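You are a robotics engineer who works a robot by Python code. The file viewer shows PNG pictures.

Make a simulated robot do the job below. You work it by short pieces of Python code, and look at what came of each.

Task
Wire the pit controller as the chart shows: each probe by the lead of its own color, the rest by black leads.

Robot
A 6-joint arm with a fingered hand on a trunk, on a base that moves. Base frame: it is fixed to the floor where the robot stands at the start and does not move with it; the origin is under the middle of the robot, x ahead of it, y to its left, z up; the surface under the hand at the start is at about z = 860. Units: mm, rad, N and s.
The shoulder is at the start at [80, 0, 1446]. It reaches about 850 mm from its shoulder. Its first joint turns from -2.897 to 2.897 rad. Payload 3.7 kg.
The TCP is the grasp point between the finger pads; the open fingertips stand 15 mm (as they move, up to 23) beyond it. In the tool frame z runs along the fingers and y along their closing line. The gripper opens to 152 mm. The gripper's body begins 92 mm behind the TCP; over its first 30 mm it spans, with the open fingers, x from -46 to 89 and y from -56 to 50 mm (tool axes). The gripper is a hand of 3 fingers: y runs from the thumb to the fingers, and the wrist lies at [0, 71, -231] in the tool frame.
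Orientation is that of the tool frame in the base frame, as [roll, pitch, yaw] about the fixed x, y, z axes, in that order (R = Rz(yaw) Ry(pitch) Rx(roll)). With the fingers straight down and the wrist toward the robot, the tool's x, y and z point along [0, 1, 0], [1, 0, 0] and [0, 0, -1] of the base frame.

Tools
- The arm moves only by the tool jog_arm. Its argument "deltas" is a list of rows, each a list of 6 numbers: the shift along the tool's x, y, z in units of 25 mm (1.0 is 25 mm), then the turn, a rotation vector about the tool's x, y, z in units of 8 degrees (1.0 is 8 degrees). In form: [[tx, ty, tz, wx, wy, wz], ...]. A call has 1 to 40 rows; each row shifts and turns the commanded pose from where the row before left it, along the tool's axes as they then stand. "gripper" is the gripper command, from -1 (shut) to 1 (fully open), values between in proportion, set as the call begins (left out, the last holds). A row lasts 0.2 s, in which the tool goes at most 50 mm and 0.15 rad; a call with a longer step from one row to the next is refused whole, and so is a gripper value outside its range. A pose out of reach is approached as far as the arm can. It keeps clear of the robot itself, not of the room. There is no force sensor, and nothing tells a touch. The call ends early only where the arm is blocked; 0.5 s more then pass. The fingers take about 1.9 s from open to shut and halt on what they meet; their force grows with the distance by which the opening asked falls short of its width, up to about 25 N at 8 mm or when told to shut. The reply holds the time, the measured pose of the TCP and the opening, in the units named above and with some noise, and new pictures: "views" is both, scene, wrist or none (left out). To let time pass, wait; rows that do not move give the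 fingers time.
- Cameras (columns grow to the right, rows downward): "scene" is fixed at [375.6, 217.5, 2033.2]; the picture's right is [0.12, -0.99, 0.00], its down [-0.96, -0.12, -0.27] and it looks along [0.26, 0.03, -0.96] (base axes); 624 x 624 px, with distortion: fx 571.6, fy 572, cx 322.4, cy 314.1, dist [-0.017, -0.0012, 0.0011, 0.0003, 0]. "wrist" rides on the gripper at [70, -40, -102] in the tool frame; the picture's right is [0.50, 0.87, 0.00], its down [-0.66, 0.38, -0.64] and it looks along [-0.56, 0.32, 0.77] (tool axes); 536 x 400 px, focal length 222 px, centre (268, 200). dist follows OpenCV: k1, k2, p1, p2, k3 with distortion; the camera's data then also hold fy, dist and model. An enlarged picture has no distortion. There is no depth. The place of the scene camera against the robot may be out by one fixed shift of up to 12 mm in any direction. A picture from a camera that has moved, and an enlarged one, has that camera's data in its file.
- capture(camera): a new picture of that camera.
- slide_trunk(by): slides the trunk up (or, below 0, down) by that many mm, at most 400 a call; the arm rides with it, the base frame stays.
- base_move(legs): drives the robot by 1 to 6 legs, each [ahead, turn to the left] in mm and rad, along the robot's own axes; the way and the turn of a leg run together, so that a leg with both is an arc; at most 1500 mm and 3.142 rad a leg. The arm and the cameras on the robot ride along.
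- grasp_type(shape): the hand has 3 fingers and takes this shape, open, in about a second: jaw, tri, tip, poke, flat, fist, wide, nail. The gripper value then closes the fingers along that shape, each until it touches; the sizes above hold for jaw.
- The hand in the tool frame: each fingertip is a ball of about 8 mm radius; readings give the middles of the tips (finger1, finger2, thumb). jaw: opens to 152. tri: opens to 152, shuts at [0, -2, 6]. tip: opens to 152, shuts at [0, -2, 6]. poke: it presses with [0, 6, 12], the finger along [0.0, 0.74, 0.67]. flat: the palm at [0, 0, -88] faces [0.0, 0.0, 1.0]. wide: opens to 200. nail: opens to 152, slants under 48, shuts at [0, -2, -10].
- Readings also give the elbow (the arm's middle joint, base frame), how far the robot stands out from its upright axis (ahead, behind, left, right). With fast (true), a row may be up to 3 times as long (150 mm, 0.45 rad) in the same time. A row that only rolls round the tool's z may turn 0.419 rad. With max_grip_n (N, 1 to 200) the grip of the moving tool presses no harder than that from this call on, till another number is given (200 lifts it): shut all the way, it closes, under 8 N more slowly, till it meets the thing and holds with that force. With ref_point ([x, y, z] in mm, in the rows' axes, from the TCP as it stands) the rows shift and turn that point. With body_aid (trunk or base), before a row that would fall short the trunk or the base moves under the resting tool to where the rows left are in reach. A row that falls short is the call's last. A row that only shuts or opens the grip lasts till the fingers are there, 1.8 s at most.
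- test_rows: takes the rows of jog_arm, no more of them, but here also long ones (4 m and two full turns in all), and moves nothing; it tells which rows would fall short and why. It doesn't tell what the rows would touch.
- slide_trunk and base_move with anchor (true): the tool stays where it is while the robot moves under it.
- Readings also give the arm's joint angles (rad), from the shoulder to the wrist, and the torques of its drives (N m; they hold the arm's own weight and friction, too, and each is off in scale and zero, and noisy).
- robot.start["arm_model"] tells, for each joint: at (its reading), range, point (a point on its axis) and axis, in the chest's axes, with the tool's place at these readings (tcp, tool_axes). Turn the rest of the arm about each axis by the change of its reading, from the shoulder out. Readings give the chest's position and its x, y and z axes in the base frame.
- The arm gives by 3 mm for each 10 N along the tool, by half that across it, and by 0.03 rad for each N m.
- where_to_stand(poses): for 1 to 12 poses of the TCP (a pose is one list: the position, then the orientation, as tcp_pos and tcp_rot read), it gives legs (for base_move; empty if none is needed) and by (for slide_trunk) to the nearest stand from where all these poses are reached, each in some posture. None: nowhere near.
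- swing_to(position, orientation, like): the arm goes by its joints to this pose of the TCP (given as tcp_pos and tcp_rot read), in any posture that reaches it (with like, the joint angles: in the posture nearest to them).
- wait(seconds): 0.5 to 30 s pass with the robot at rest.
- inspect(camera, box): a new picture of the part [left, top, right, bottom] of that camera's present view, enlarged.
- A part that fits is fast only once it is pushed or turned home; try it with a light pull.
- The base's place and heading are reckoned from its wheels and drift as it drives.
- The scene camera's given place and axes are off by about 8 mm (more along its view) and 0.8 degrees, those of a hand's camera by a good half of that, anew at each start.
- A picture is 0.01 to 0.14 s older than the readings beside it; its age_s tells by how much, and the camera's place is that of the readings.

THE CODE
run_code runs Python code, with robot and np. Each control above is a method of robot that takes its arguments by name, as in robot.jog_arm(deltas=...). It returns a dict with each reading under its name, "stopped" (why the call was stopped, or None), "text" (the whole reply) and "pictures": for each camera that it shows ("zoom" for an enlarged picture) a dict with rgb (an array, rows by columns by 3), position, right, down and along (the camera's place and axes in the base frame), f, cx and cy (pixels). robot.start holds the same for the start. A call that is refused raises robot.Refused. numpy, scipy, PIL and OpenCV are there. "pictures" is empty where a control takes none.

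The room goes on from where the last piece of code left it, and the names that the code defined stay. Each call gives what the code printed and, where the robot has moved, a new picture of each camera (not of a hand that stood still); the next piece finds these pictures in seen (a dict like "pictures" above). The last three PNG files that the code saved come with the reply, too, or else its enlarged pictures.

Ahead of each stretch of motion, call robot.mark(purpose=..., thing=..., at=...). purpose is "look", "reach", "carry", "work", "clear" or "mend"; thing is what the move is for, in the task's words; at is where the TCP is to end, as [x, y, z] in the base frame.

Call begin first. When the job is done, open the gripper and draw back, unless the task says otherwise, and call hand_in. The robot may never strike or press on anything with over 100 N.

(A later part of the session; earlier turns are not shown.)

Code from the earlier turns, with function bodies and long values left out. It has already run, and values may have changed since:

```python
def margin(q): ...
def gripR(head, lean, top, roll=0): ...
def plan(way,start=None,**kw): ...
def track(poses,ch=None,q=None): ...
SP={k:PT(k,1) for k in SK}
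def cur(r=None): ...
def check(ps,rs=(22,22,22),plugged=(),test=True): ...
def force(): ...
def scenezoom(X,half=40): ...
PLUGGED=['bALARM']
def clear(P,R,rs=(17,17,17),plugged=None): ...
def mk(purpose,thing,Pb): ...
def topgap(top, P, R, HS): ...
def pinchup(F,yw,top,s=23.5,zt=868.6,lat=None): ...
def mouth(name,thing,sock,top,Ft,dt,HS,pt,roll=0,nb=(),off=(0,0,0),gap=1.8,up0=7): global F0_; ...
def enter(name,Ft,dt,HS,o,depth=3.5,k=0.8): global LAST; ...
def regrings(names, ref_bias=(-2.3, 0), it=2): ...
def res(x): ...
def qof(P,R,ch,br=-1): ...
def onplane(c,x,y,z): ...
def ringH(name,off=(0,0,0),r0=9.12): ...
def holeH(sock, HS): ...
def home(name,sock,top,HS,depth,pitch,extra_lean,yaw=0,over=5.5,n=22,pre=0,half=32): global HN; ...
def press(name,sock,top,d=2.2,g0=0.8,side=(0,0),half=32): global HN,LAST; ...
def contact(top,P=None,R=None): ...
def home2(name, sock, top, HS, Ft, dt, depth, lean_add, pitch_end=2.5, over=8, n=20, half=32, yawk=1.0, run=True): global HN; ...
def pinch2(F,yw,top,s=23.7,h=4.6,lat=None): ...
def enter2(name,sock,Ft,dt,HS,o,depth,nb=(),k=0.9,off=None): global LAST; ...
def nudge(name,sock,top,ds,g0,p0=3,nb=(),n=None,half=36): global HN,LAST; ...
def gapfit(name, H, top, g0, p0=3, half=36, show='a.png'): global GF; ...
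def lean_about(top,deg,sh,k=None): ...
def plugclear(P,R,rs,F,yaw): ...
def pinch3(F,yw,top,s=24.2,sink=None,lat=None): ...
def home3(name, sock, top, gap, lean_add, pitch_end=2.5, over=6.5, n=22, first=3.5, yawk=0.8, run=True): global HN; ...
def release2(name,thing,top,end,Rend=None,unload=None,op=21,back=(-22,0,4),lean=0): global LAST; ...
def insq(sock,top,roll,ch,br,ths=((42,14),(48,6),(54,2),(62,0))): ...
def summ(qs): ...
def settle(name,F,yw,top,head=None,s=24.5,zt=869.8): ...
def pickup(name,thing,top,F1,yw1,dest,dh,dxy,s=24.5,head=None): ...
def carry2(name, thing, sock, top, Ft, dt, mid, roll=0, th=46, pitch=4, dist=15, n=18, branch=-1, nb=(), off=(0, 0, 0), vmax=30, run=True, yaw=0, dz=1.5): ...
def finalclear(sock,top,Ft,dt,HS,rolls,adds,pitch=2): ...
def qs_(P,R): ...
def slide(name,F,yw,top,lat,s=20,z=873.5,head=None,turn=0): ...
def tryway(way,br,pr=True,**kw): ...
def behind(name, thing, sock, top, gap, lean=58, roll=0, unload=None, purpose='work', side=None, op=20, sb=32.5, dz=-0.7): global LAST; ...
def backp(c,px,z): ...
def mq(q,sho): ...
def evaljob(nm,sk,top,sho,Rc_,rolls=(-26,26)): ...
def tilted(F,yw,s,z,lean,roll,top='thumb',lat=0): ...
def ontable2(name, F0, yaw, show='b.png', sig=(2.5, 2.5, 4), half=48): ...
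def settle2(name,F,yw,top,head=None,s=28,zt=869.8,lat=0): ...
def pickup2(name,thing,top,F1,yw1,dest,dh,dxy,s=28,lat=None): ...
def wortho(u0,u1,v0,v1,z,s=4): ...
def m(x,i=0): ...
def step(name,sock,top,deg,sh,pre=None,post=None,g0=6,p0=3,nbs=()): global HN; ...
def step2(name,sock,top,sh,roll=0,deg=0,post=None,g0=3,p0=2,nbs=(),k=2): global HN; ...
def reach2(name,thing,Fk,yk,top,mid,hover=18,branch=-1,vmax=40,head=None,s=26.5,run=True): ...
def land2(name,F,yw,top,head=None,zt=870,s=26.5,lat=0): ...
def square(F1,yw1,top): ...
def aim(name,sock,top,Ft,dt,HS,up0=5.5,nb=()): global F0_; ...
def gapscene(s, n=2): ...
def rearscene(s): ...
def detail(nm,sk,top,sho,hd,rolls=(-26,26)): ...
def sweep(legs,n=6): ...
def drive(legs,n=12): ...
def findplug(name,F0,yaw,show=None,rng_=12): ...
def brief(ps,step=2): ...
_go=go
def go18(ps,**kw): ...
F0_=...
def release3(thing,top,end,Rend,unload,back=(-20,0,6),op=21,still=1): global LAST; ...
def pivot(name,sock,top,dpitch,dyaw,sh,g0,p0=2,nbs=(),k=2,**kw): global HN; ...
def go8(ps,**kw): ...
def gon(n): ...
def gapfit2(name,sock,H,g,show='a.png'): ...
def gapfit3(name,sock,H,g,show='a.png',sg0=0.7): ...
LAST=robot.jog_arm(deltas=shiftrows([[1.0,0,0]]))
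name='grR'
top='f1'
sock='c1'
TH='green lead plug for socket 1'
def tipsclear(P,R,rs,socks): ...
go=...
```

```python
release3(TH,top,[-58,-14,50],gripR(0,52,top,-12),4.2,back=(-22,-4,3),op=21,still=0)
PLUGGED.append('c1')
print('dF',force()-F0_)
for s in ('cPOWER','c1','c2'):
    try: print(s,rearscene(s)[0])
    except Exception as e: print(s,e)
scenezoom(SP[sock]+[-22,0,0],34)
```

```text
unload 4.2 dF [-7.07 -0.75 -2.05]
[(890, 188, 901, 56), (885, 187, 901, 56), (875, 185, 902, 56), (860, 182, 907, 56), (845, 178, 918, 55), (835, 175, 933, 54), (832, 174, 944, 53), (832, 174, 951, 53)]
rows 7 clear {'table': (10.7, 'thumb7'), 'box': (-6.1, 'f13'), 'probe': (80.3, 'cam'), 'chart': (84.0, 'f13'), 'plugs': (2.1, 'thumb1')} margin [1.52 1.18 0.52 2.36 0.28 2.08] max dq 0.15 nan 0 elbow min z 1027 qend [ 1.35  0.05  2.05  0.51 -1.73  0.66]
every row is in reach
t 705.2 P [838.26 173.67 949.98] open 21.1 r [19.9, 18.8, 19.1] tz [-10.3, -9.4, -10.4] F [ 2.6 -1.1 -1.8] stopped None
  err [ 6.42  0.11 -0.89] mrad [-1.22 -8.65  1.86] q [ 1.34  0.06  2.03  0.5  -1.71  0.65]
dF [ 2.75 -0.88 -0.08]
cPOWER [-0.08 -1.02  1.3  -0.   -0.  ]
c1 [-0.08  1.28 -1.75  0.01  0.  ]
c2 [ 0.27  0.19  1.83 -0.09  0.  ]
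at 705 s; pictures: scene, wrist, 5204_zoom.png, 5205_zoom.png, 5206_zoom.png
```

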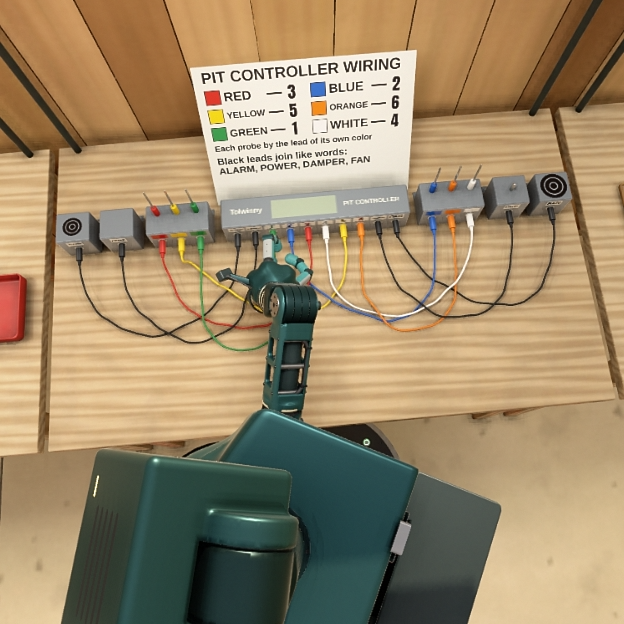

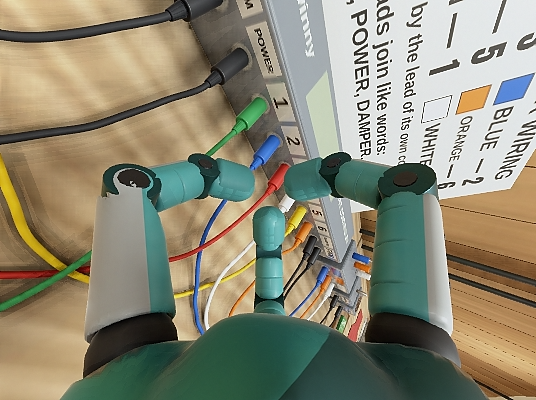

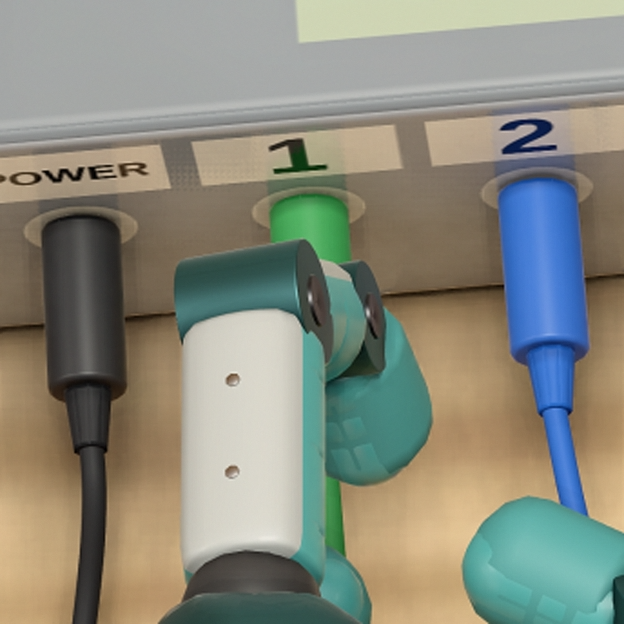

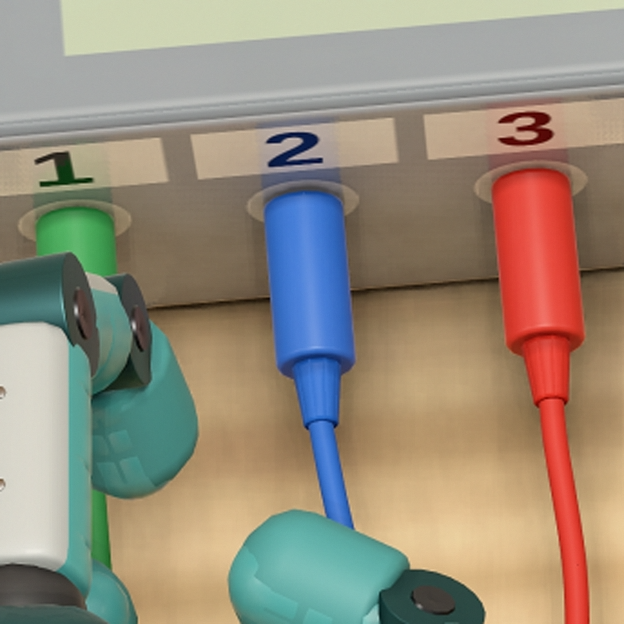

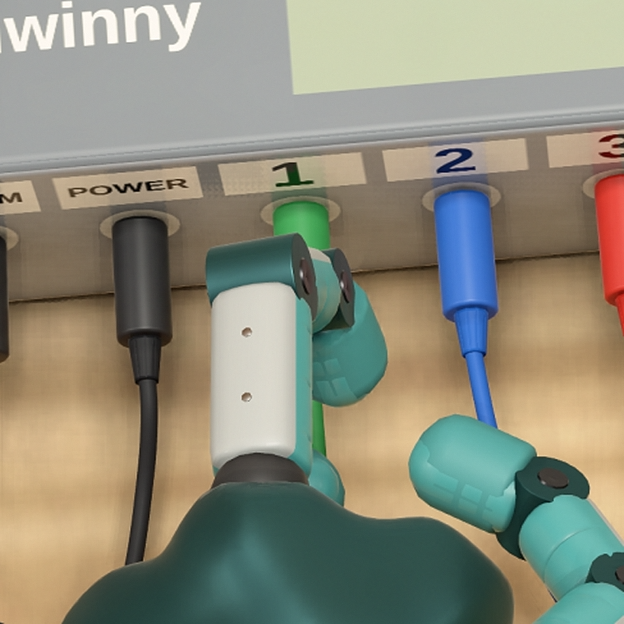

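```python
for s in sorted(PLUGGED,key=lambda s:-SP[s][1]):
    try: print(s,np.round(SP[s]),rearscene(s)[0])
    except Exception as e: print(s,e)
from PIL import Image as _I
def zz(box):
    return robot.inspect(camera='scene',box=box)['pictures']['zoom']['rgb']
a=[zz([50,180,160,290]),zz([130,180,240,290])]; _I.fromarray(np.hstack(a)).save('a.png')
a=[zz([215,175,325,285]),zz([305,170,415,280])]; _I.fromarray(np.hstack(a)).save('b.png')
a=[zz([400,155,510,265]),zz([475,150,585,260])]; _I.fromarray(np.hstack(a)).save('c.png')
```

```text
bALARM [912. 595. 897.] [0.16 1.91 1.89 0.03 0.01]
bPOWER [912. 504. 897.] [-0.14 -0.08  2.01  0.09  0.03]
bred [912. 419. 897.] [ 0.07 -0.04  0.53  0.22  0.06]
byel [912. 379. 897.] [-0.27 -0.91  0.57  0.22  0.06]
bgr [913. 339. 897.] [-0.19 -0.26  0.28  0.14  0.03]
cALARM [913. 260. 897.] [ 0.38 -1.82  2.16  0.07  0.  ]
cPOWER [913. 223. 897.] [-0.07 -0.99  0.99 -0.01 -0.  ]
c1 [913. 186. 897.] [-0.11  0.84 -0.97 -0.01  0.  ]
c2 [913. 149. 897.] [ 0.26  0.15  1.86 -0.1   0.  ]
c3 [913. 112. 897.] [-0.15  0.48  0.89 -0.13  0.01]
c4 [913.  75. 897.] [ 0.24 -0.34  3.46  0.02  0.01]
c5 [913.  38. 897.] [-0.13  0.54  2.16 -0.04  0.01]
c6 [913.   1. 897.] [ 0.1  -0.55  1.15  0.06 -0.01]
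cDAMPER [913. -36. 897.] [ 0.14  1.29 -2.31 -0.11  0.01]
cFAN [913. -73. 897.] [ 0.24  2.07  1.41 -0.13  0.02]
bblue [ 913. -152.  897.] [-0.17  0.14  0.59  0.03 -0.  ]
bor [ 913. -192.  897.] [ 0.18  0.18 -0.05  0.08 -0.02]
bwh [ 913. -232.  897.] [-0.23  0.43  3.19  0.14 -0.03]
bDAMPER [ 913. -317.  897.] [-0.08 -0.86  0.94  0.13 -0.05]
bFAN [ 914. -408.  897.] [ 0.16  0.18  2.51  0.06 -0.03]
at 705 s; pictures: a.png, b.png, c.png
```

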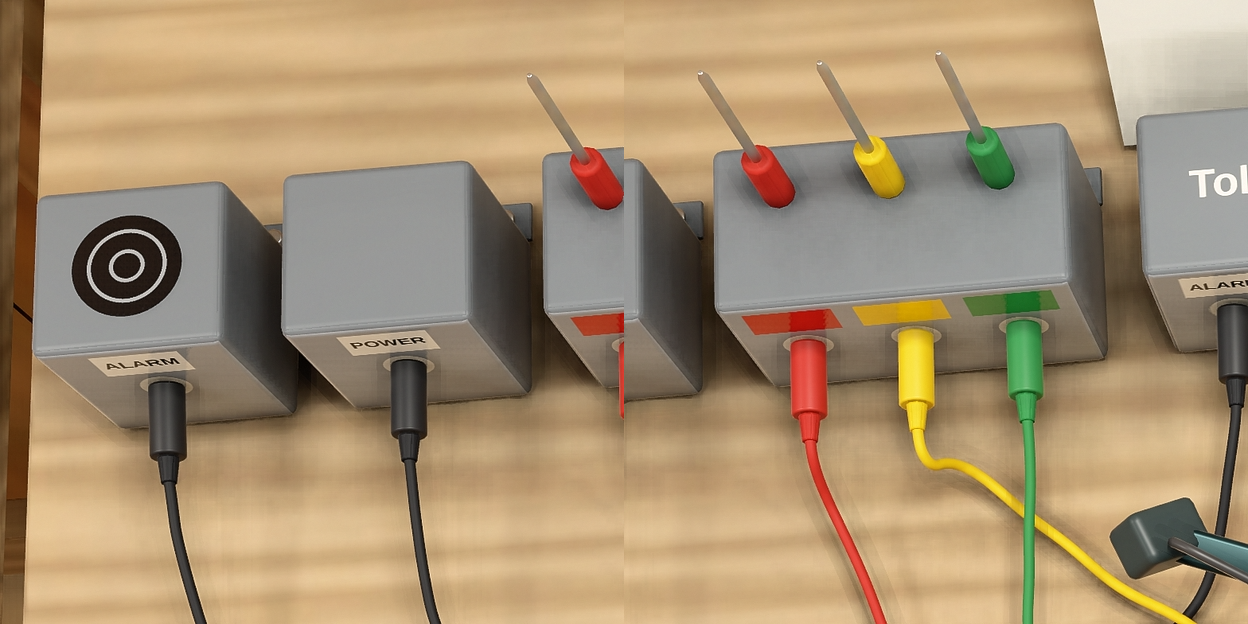

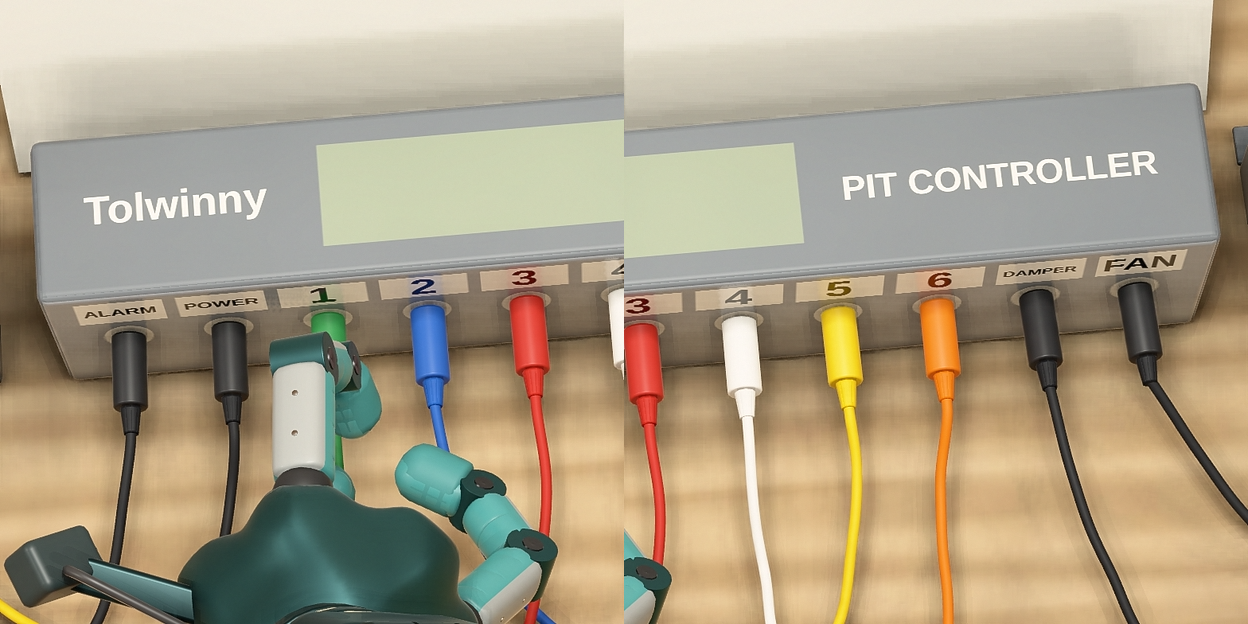

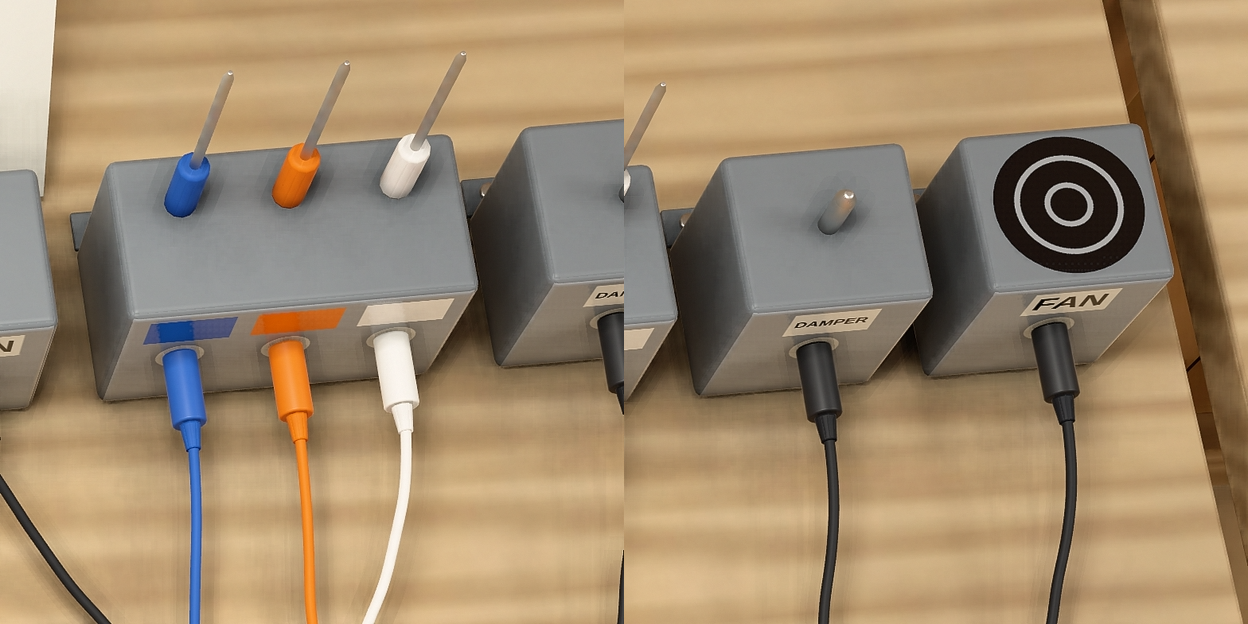

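```python
P,R=cur()
for end,lean in (([-70,0,150],45),([-90,0,130],40),([-60,0,170],55),([-80,-20,160],35)):
    Re=gripR(0,lean,top,-12)
    ps=plan([(P+np.array(end,float),Re)],vmax=28,v0=6,v1=6,acc=8)
    print(end,lean); check(ps,(50,50,50)); check(ps[len(ps)//2:],(84,84,84)) if False else None
```

```text
[-70, 0, 150] 45
rows 9 clear {'table': (50.6, 'thumb3'), 'box': (65.6, 'f10'), 'probe': (158.1, 'f13'), 'chart': (120.4, 'f13'), 'plugs': (54.3, 'thumb0')} margin [ 1.49  1.21  0.05  2.07 -0.44  1.78] max dq 0.12 nan 0 elbow min z 1030 qend [ 1.37  0.33  2.51  0.79 -2.45  1.22]
would fall short: row 5, 6, 7, 8, 9 (row 5: joint 5 at its end (1 is at the shoulder); short by 26.0 mm and 0.017 rad; no clear posture reaches the last pose from here; it does with the base -300.0 mm ahead and 0.0 to the left; with body_aid the robot looks for a place from which the rows are in reach)
[-90, 0, 130] 40
rows 8 clear {'table': (50.6, 'thumb3'), 'box': (65.6, 'f10'), 'probe': (158.1, 'f13'), 'chart': (120.4, 'f13'), 'plugs': (54.3, 'thumb0')} margin [ 1.5   1.21  0.05  2.07 -0.49  1.74] max dq 0.14 nan 0 elbow min z 1030 qend [ 1.36  0.29  2.52  0.79 -2.49  1.26]
would fall short: row 4, 5, 6, 7, 8 (row 4: joint 5 at its end (1 is at the shoulder); short by 17.0 mm and 0.035 rad; no clear posture reaches the last pose from here; it does with the base -300.0 mm ahead and 0.0 to the left; with body_aid the robot looks for a place from which the rows are in reach)
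[-60, 0, 170] 55
rows 9 clear {'table': (50.6, 'thumb3'), 'box': (65.6, 'f10'), 'probe': (158.1, 'f13'), 'chart': (120.4, 'f13'), 'plugs': (54.3, 'thumb0')} margin [ 1.45  1.21 -0.01  2.08 -0.32  1.92] max dq 0.09 nan 0 elbow min z 1030 qend [ 1.42  0.28  2.57  0.78 -2.32  1.08]
would fall short: row 5, 6, 7, 8, 9 (row 5: joint 5 at its end (1 is at the shoulder); short by 10.0 mm and 0.0 rad; the last pose is in reach with the trunk moved by 100.0 mm; with body_aid the robot looks for a place from which the rows are in reach)
[-80, -20, 160] 35
rows 9 clear {'table': (50.6, 'thumb3'), 'box': (65.6, 'f10'), 'probe': (158.1, 'f13'), 'chart': (120.4, 'f13'), 'plugs': (54.3, 'thumb0')} margin [ 1.46  1.21  0.13  1.87 -0.62  1.51] max dq 0.15 nan 0 elbow min z 1030 qend [ 1.4   0.47  2.43  0.99 -2.63  1.49]
would fall short: row 4, 5, 6, 7, 8, 9 (row 4: joint 5 at its end (1 is at the shoulder); short by 21.0 mm and 0.035 rad; no clear posture reaches the last pose from here; with body_aid the robot looks for a place from which the rows are in reach)
at 705 s; pictures: scene, wrist
```

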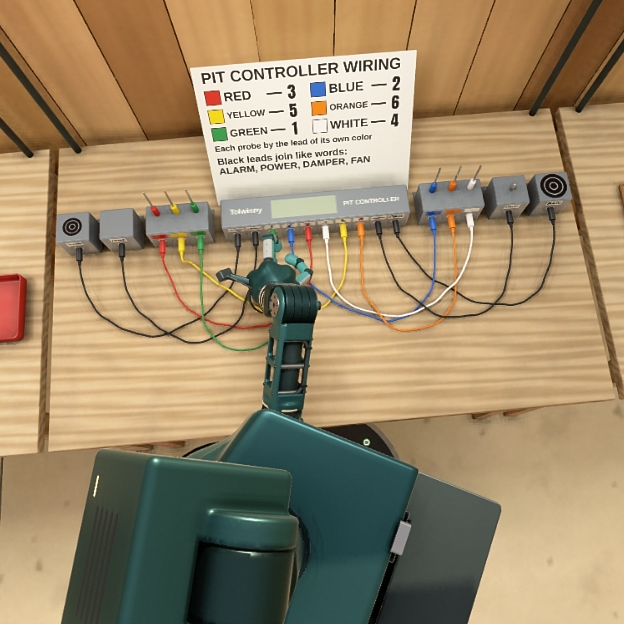

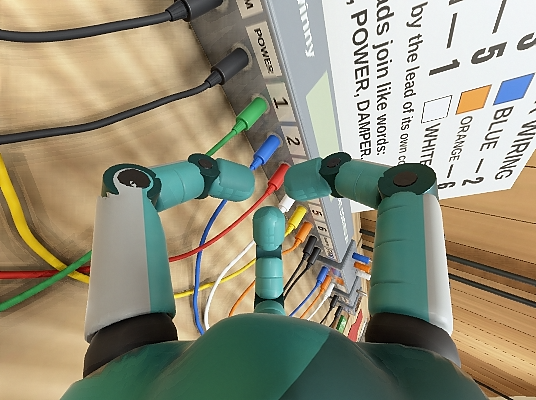

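```python
P,R=cur(); out=[]
import itertools
for du,dv,dz,lean,roll in itertools.product((-20,-45,-70),(0,40),(90,130),(55,65,75),(-12,-25)):
    Re=gripR(0,lean,top,roll)
    ps=plan([(P+np.array([du,dv,dz],float),Re)],vmax=28,v0=6,v1=6,acc=8); Q=track(ps)
    if np.isnan(Q).any(): continue
    m=np.min([margin(q) for q in Q],0); out.append((round(float(m.min()),2),du,dv,dz,lean,roll,len(ps)-1,Q[-1].round(2),Q[:,1].min().round(2)))
for o in sorted(out,key=lambda o:-o[0])[:30]: print(o)
print(robot.start['text'][:1500])
```

```text
(0.29, -20, 0, 90, 75, -12, 6, array([ 1.48, -0.1 ,  2.27,  0.7 , -1.54,  0.39]), np.float64(-0.1))
(0.26, -20, 40, 90, 75, -12, 6, array([ 1.31, -0.14,  2.31,  0.6 , -1.46,  0.5 ]), np.float64(-0.14))
(0.25, -20, 0, 90, 75, -25, 6, array([ 1.38, -0.12,  2.31,  0.47, -1.53,  0.33]), np.float64(-0.12))
(0.24, -20, 0, 90, 65, -12, 6, array([ 1.42,  0.  ,  2.32,  0.62, -1.77,  0.61]), np.float64(0.0))
(0.23, -20, 40, 90, 75, -25, 6, array([ 1.2 , -0.14,  2.34,  0.36, -1.47,  0.46]), np.float64(-0.14))
(0.23, -45, 0, 90, 75, -12, 6, array([ 1.52, -0.17,  2.34,  0.73, -1.57,  0.36]), np.float64(-0.17))
(0.22, -20, 40, 90, 65, -12, 6, array([ 1.26, -0.02,  2.35,  0.53, -1.71,  0.71]), np.float64(-0.02))
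(0.21, -20, 0, 90, 65, -25, 6, array([ 1.3 , -0.01,  2.35,  0.36, -1.76,  0.53]), np.float64(-0.01))
(0.2, -20, 40, 90, 65, -25, 6, array([ 1.13, -0.02,  2.36,  0.26, -1.73,  0.65]), np.float64(-0.02))
(0.19, -20, 0, 130, 75, -12, 7, array([ 1.48, -0.03,  2.38,  0.71, -1.68,  0.5 ]), np.float64(-0.03))
(0.19, -45, 40, 90, 75, -12, 7, array([ 1.34, -0.21,  2.37,  0.62, -1.47,  0.48]), np.float64(-0.21))
(0.18, -45, 0, 90, 65, -12, 6, array([ 1.46, -0.06,  2.39,  0.64, -1.79,  0.59]), np.float64(-0.06))
(0.18, -45, 0, 90, 75, -25, 6, array([ 1.41, -0.19,  2.38,  0.49, -1.54,  0.3 ]), np.float64(-0.19))
(0.17, -70, 0, 90, 75, -12, 7, array([ 1.57, -0.24,  2.4 ,  0.76, -1.59,  0.32]), np.float64(-0.24))
(0.16, -45, 40, 90, 75, -25, 7, array([ 1.21, -0.21,  2.4 ,  0.37, -1.47,  0.45]), np.float64(-0.21))
(0.15, -20, 0, 130, 75, -25, 7, array([ 1.38, -0.04,  2.42,  0.48, -1.69,  0.41]), np.float64(-0.04))
(0.15, -20, 40, 130, 75, -12, 8, array([ 1.31, -0.06,  2.41,  0.6 , -1.61,  0.6 ]), np.float64(-0.06))
(0.15, -45, 40, 90, 65, -12, 7, array([ 1.28, -0.09,  2.42,  0.54, -1.72,  0.7 ]), np.float64(-0.09))
(0.14, -45, 0, 90, 65, -25, 6, array([ 1.32, -0.08,  2.43,  0.37, -1.77,  0.52]), np.float64(-0.08))
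(0.13, -20, 40, 130, 65, -12, 8, array([ 1.26,  0.07,  2.44,  0.55, -1.86,  0.8 ]), np.float64(0.04))
(0.13, -20, 40, 130, 75, -25, 8, array([ 1.2 , -0.06,  2.44,  0.36, -1.64,  0.52]), np.float64(-0.06))
(0.13, -45, 40, 90, 65, -25, 7, array([ 1.13, -0.09,  2.44,  0.27, -1.73,  0.65]), np.float64(-0.09))
(0.13, -70, 40, 90, 75, -12, 7, array([ 1.37, -0.29,  2.43,  0.64, -1.47,  0.44]), np.float64(-0.29))
(0.12, -45, 0, 130, 75, -12, 8, array([ 1.52, -0.1 ,  2.45,  0.74, -1.7 ,  0.48]), np.float64(-0.1))
(0.12, -70, 0, 90, 75, -25, 7, array([ 1.45, -0.26,  2.44,  0.52, -1.54,  0.27]), np.float64(-0.26))
(0.11, -70, 0, 90, 65, -12, 7, array([ 1.5 , -0.13,  2.46,  0.66, -1.8 ,  0.56]), np.float64(-0.13))
(0.1, -20, 0, 130, 65, -12, 7, array([ 1.42,  0.09,  2.4 ,  0.65, -1.91,  0.71]), np.float64(0.05))
(0.1, -20, 40, 130, 65, -25, 8, array([ 1.13,  0.07,  2.45,  0.28, -1.9 ,  0.7 ]), np.float64(0.04))
(0.1, -70, 40, 90, 75, -25, 7, array([ 1.23, -0.29,  2.47,  0.38, -1.46,  0.43]), np.float64(-0.29))
(0.08, -20, 0, 130, 65, -25, 7, array([ 1.3 ,  0.08,  2.44,  0.38, -1.93,  0.6 ]), np.float64(0.05))
clock: 0.0
tcp_pos: [529.9, -80.3, 923.1]
tcp_rot: [-3.141, 0.0, 1.57]
opening: 151.8
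shape: jaw
fingertips: [[73.3, 42.2, 5.6], [-73.1, 42.5, 5.4], [0.7, -83.6, 5.9]]
joint angles: [0.152, 0.867, 0.0, 0.452, -0.108, -2.011, -0.164]
joint torques: [-0.3, 15.85, -0.36, 3.78, 0.03, -0.68, -0.13]
elbow: [361.6, -43.1, 1252.8]
trunk travel left (down, up): [-807.0, 33.0]
robot x, y, heading: [-1.3, -2.7, 0.005]
stands out: [657.0, 268.0, 304.0, 304.0]
chest position: [-0.2, -0.9, 1445.2]
chest axes: [[1.0, 0.0, 0.0], [0.0, 1.0, 0.0], [0.0, 0.0, 1.0]]
at 705 s; pictures: none, as the robot has not moved
```

```python
P,R=cur(); Pe=P+np.array([-45,0,105.]); Re=gripR(0,70,top,-12)
ps=plan([(Pe,Re)],vmax=20,v0=6,v1=5,acc=6)
ok=check(ps,(60,60,60)); print('open, last rows',[min(clear(p,r,(84,84,84),()).values()) for p,r in ps[2:]])
if ok:
    mk('clear','wired pit controller',Pe)
    go(ps,gripper=1.0,max_grip_n=200)
    print(LAST['opening'])
```

```text
rows 8 clear {'table': (44.9, 'thumb3'), 'box': (68.1, 'f10'), 'probe': (153.7, 'f13'), 'chart': (114.3, 'f13'), 'plugs': (54.2, 'thumb0')} margin [1.37 1.06 0.16 2.18 0.28 2.36] max dq 0.07 nan 0 elbow min z 1025 qend [ 1.49 -0.09  2.41  0.68 -1.73  0.52]
every row is in reach
open, last rows [(48.7, 'thumb3'), (63.4, 'thumb3'), (78.7, 'thumb3'), (94.0, 'thumb3'), (108.5, 'thumb3'), (118.9, 'thumb3'), (125.0, 'thumb3')]
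t 707.2 P [ 791.59  173.7  1057.33] open 150.4 r [84.8, 84.2, 83.8] tz [5.3, 5.8, 5.8] F [ 2.4  0.  -0.7] stopped None
  err [-1.66  0.03  2.35] mrad [5.91 1.8  0.68] q [ 1.49 -0.1   2.42  0.69 -1.74  0.53]
150.4
at 707 s; pictures: scene, wrist
```

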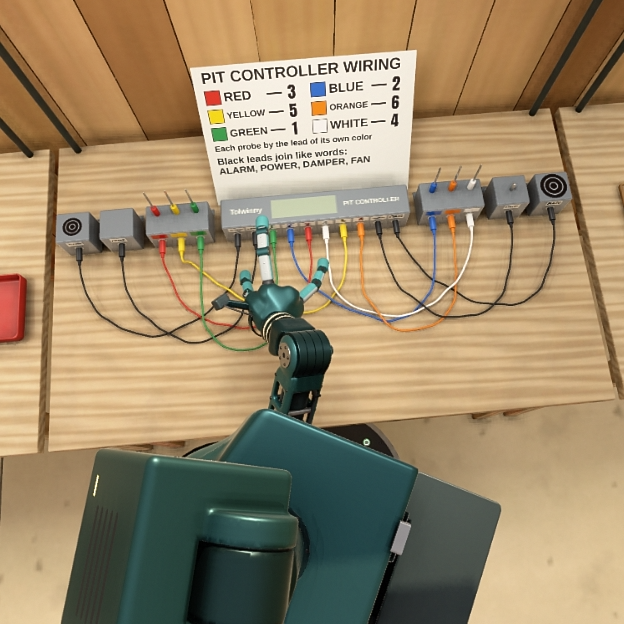

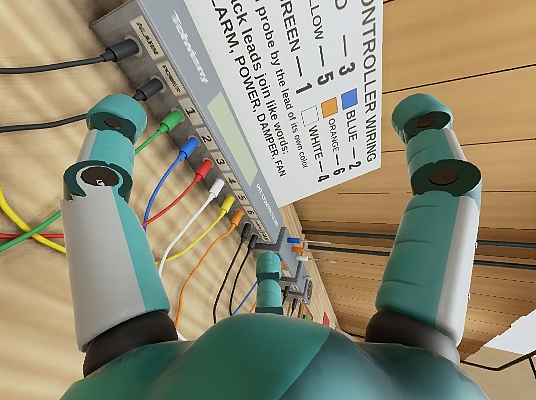

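```python
print({s:round(float(rearscene(s)[0][0]),1) for s in sorted(PLUGGED,key=lambda s:-SP[s][1])})
a=[zz([60,190,290,420]),zz([340,160,570,390])]; _I.fromarray(np.hstack(a)).save('a.png')
a=[zz([185,40,425,280]),zz([220,190,310,280])]; _I.fromarray(np.hstack(a)).save('b.png')
_I.fromarray(np.hstack([robot.start['pictures']['scene']['rgb'],robot.capture(camera='scene')['pictures']['scene']['rgb']])).save('c.png')
```

```text
{'bALARM': 0.2, 'bPOWER': -0.1, 'bred': 0.1, 'byel': -0.3, 'bgr': -0.2, 'cALARM': 0.4, 'cPOWER': -0.2, 'c1': -0.2, 'c2': 0.3, 'c3': -0.1, 'c4': 0.2, 'c5': -0.1, 'c6': 0.1, 'cDAMPER': 0.1, 'cFAN': 0.2, 'bblue': -0.2, 'bor': 0.2, 'bwh': -0.2, 'bDAMPER': -0.1, 'bFAN': 0.2}
at 707 s; pictures: a.png, b.png, c.png
```

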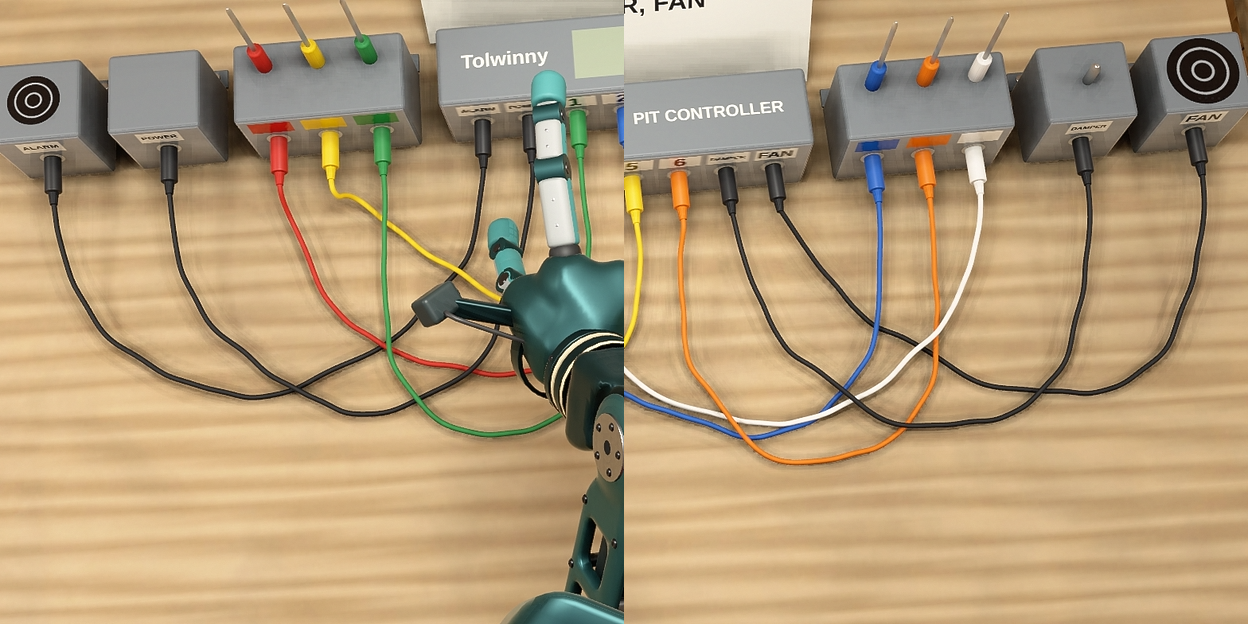

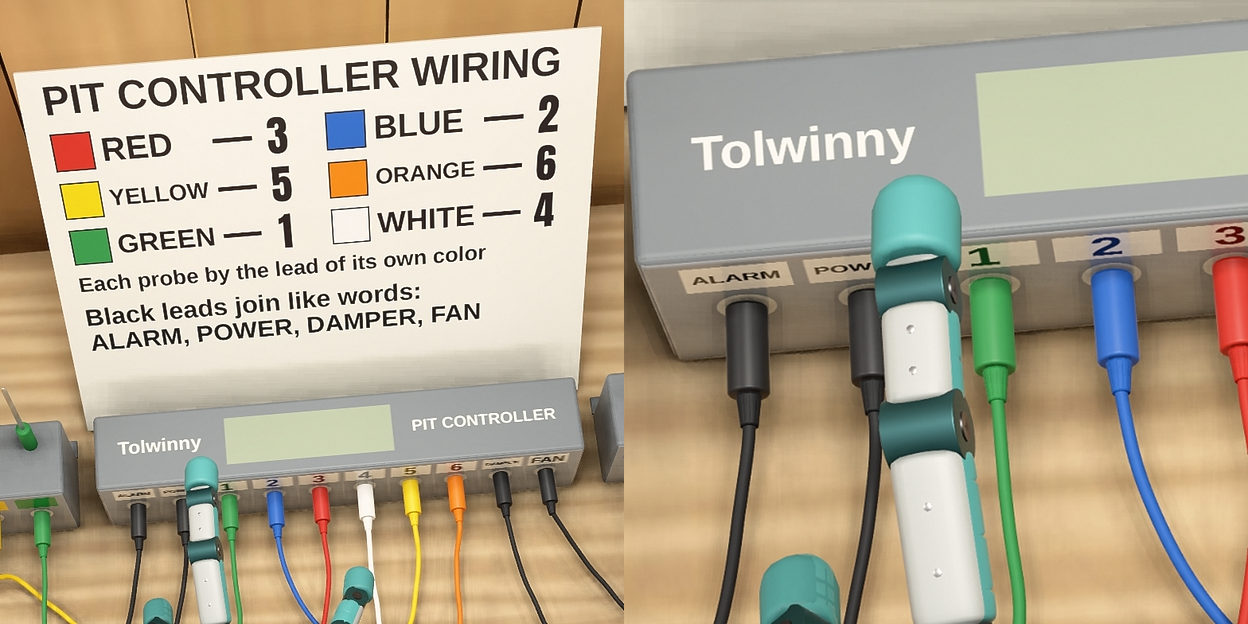

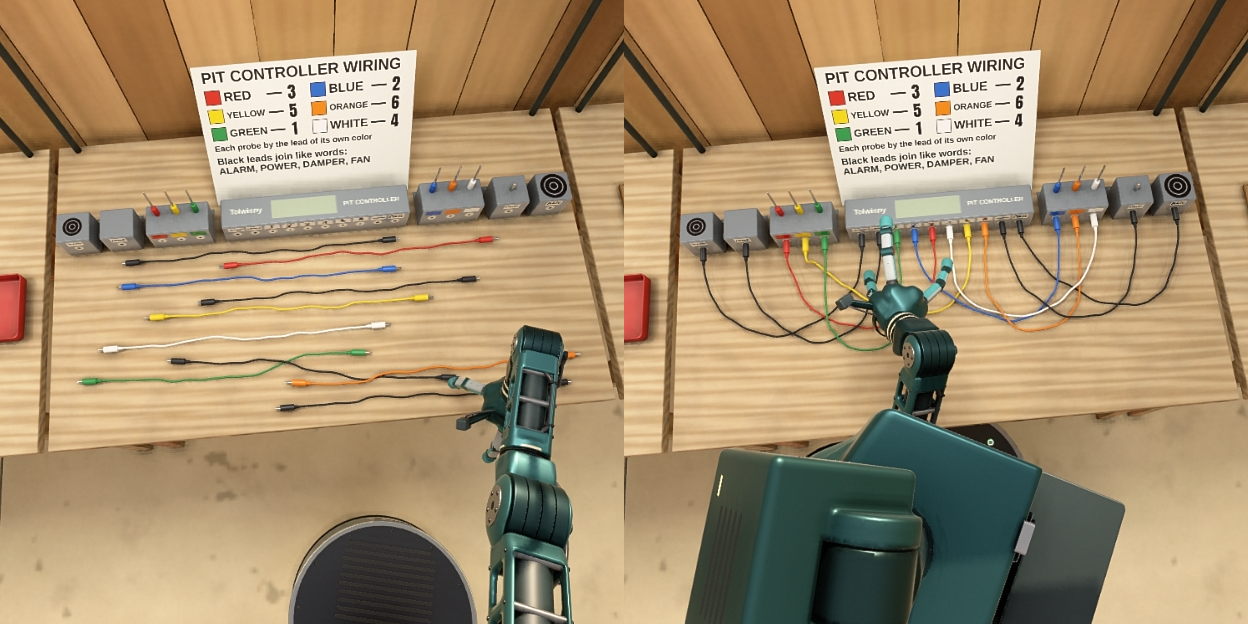

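Request:
hand_in()

```text
Handed in.
```

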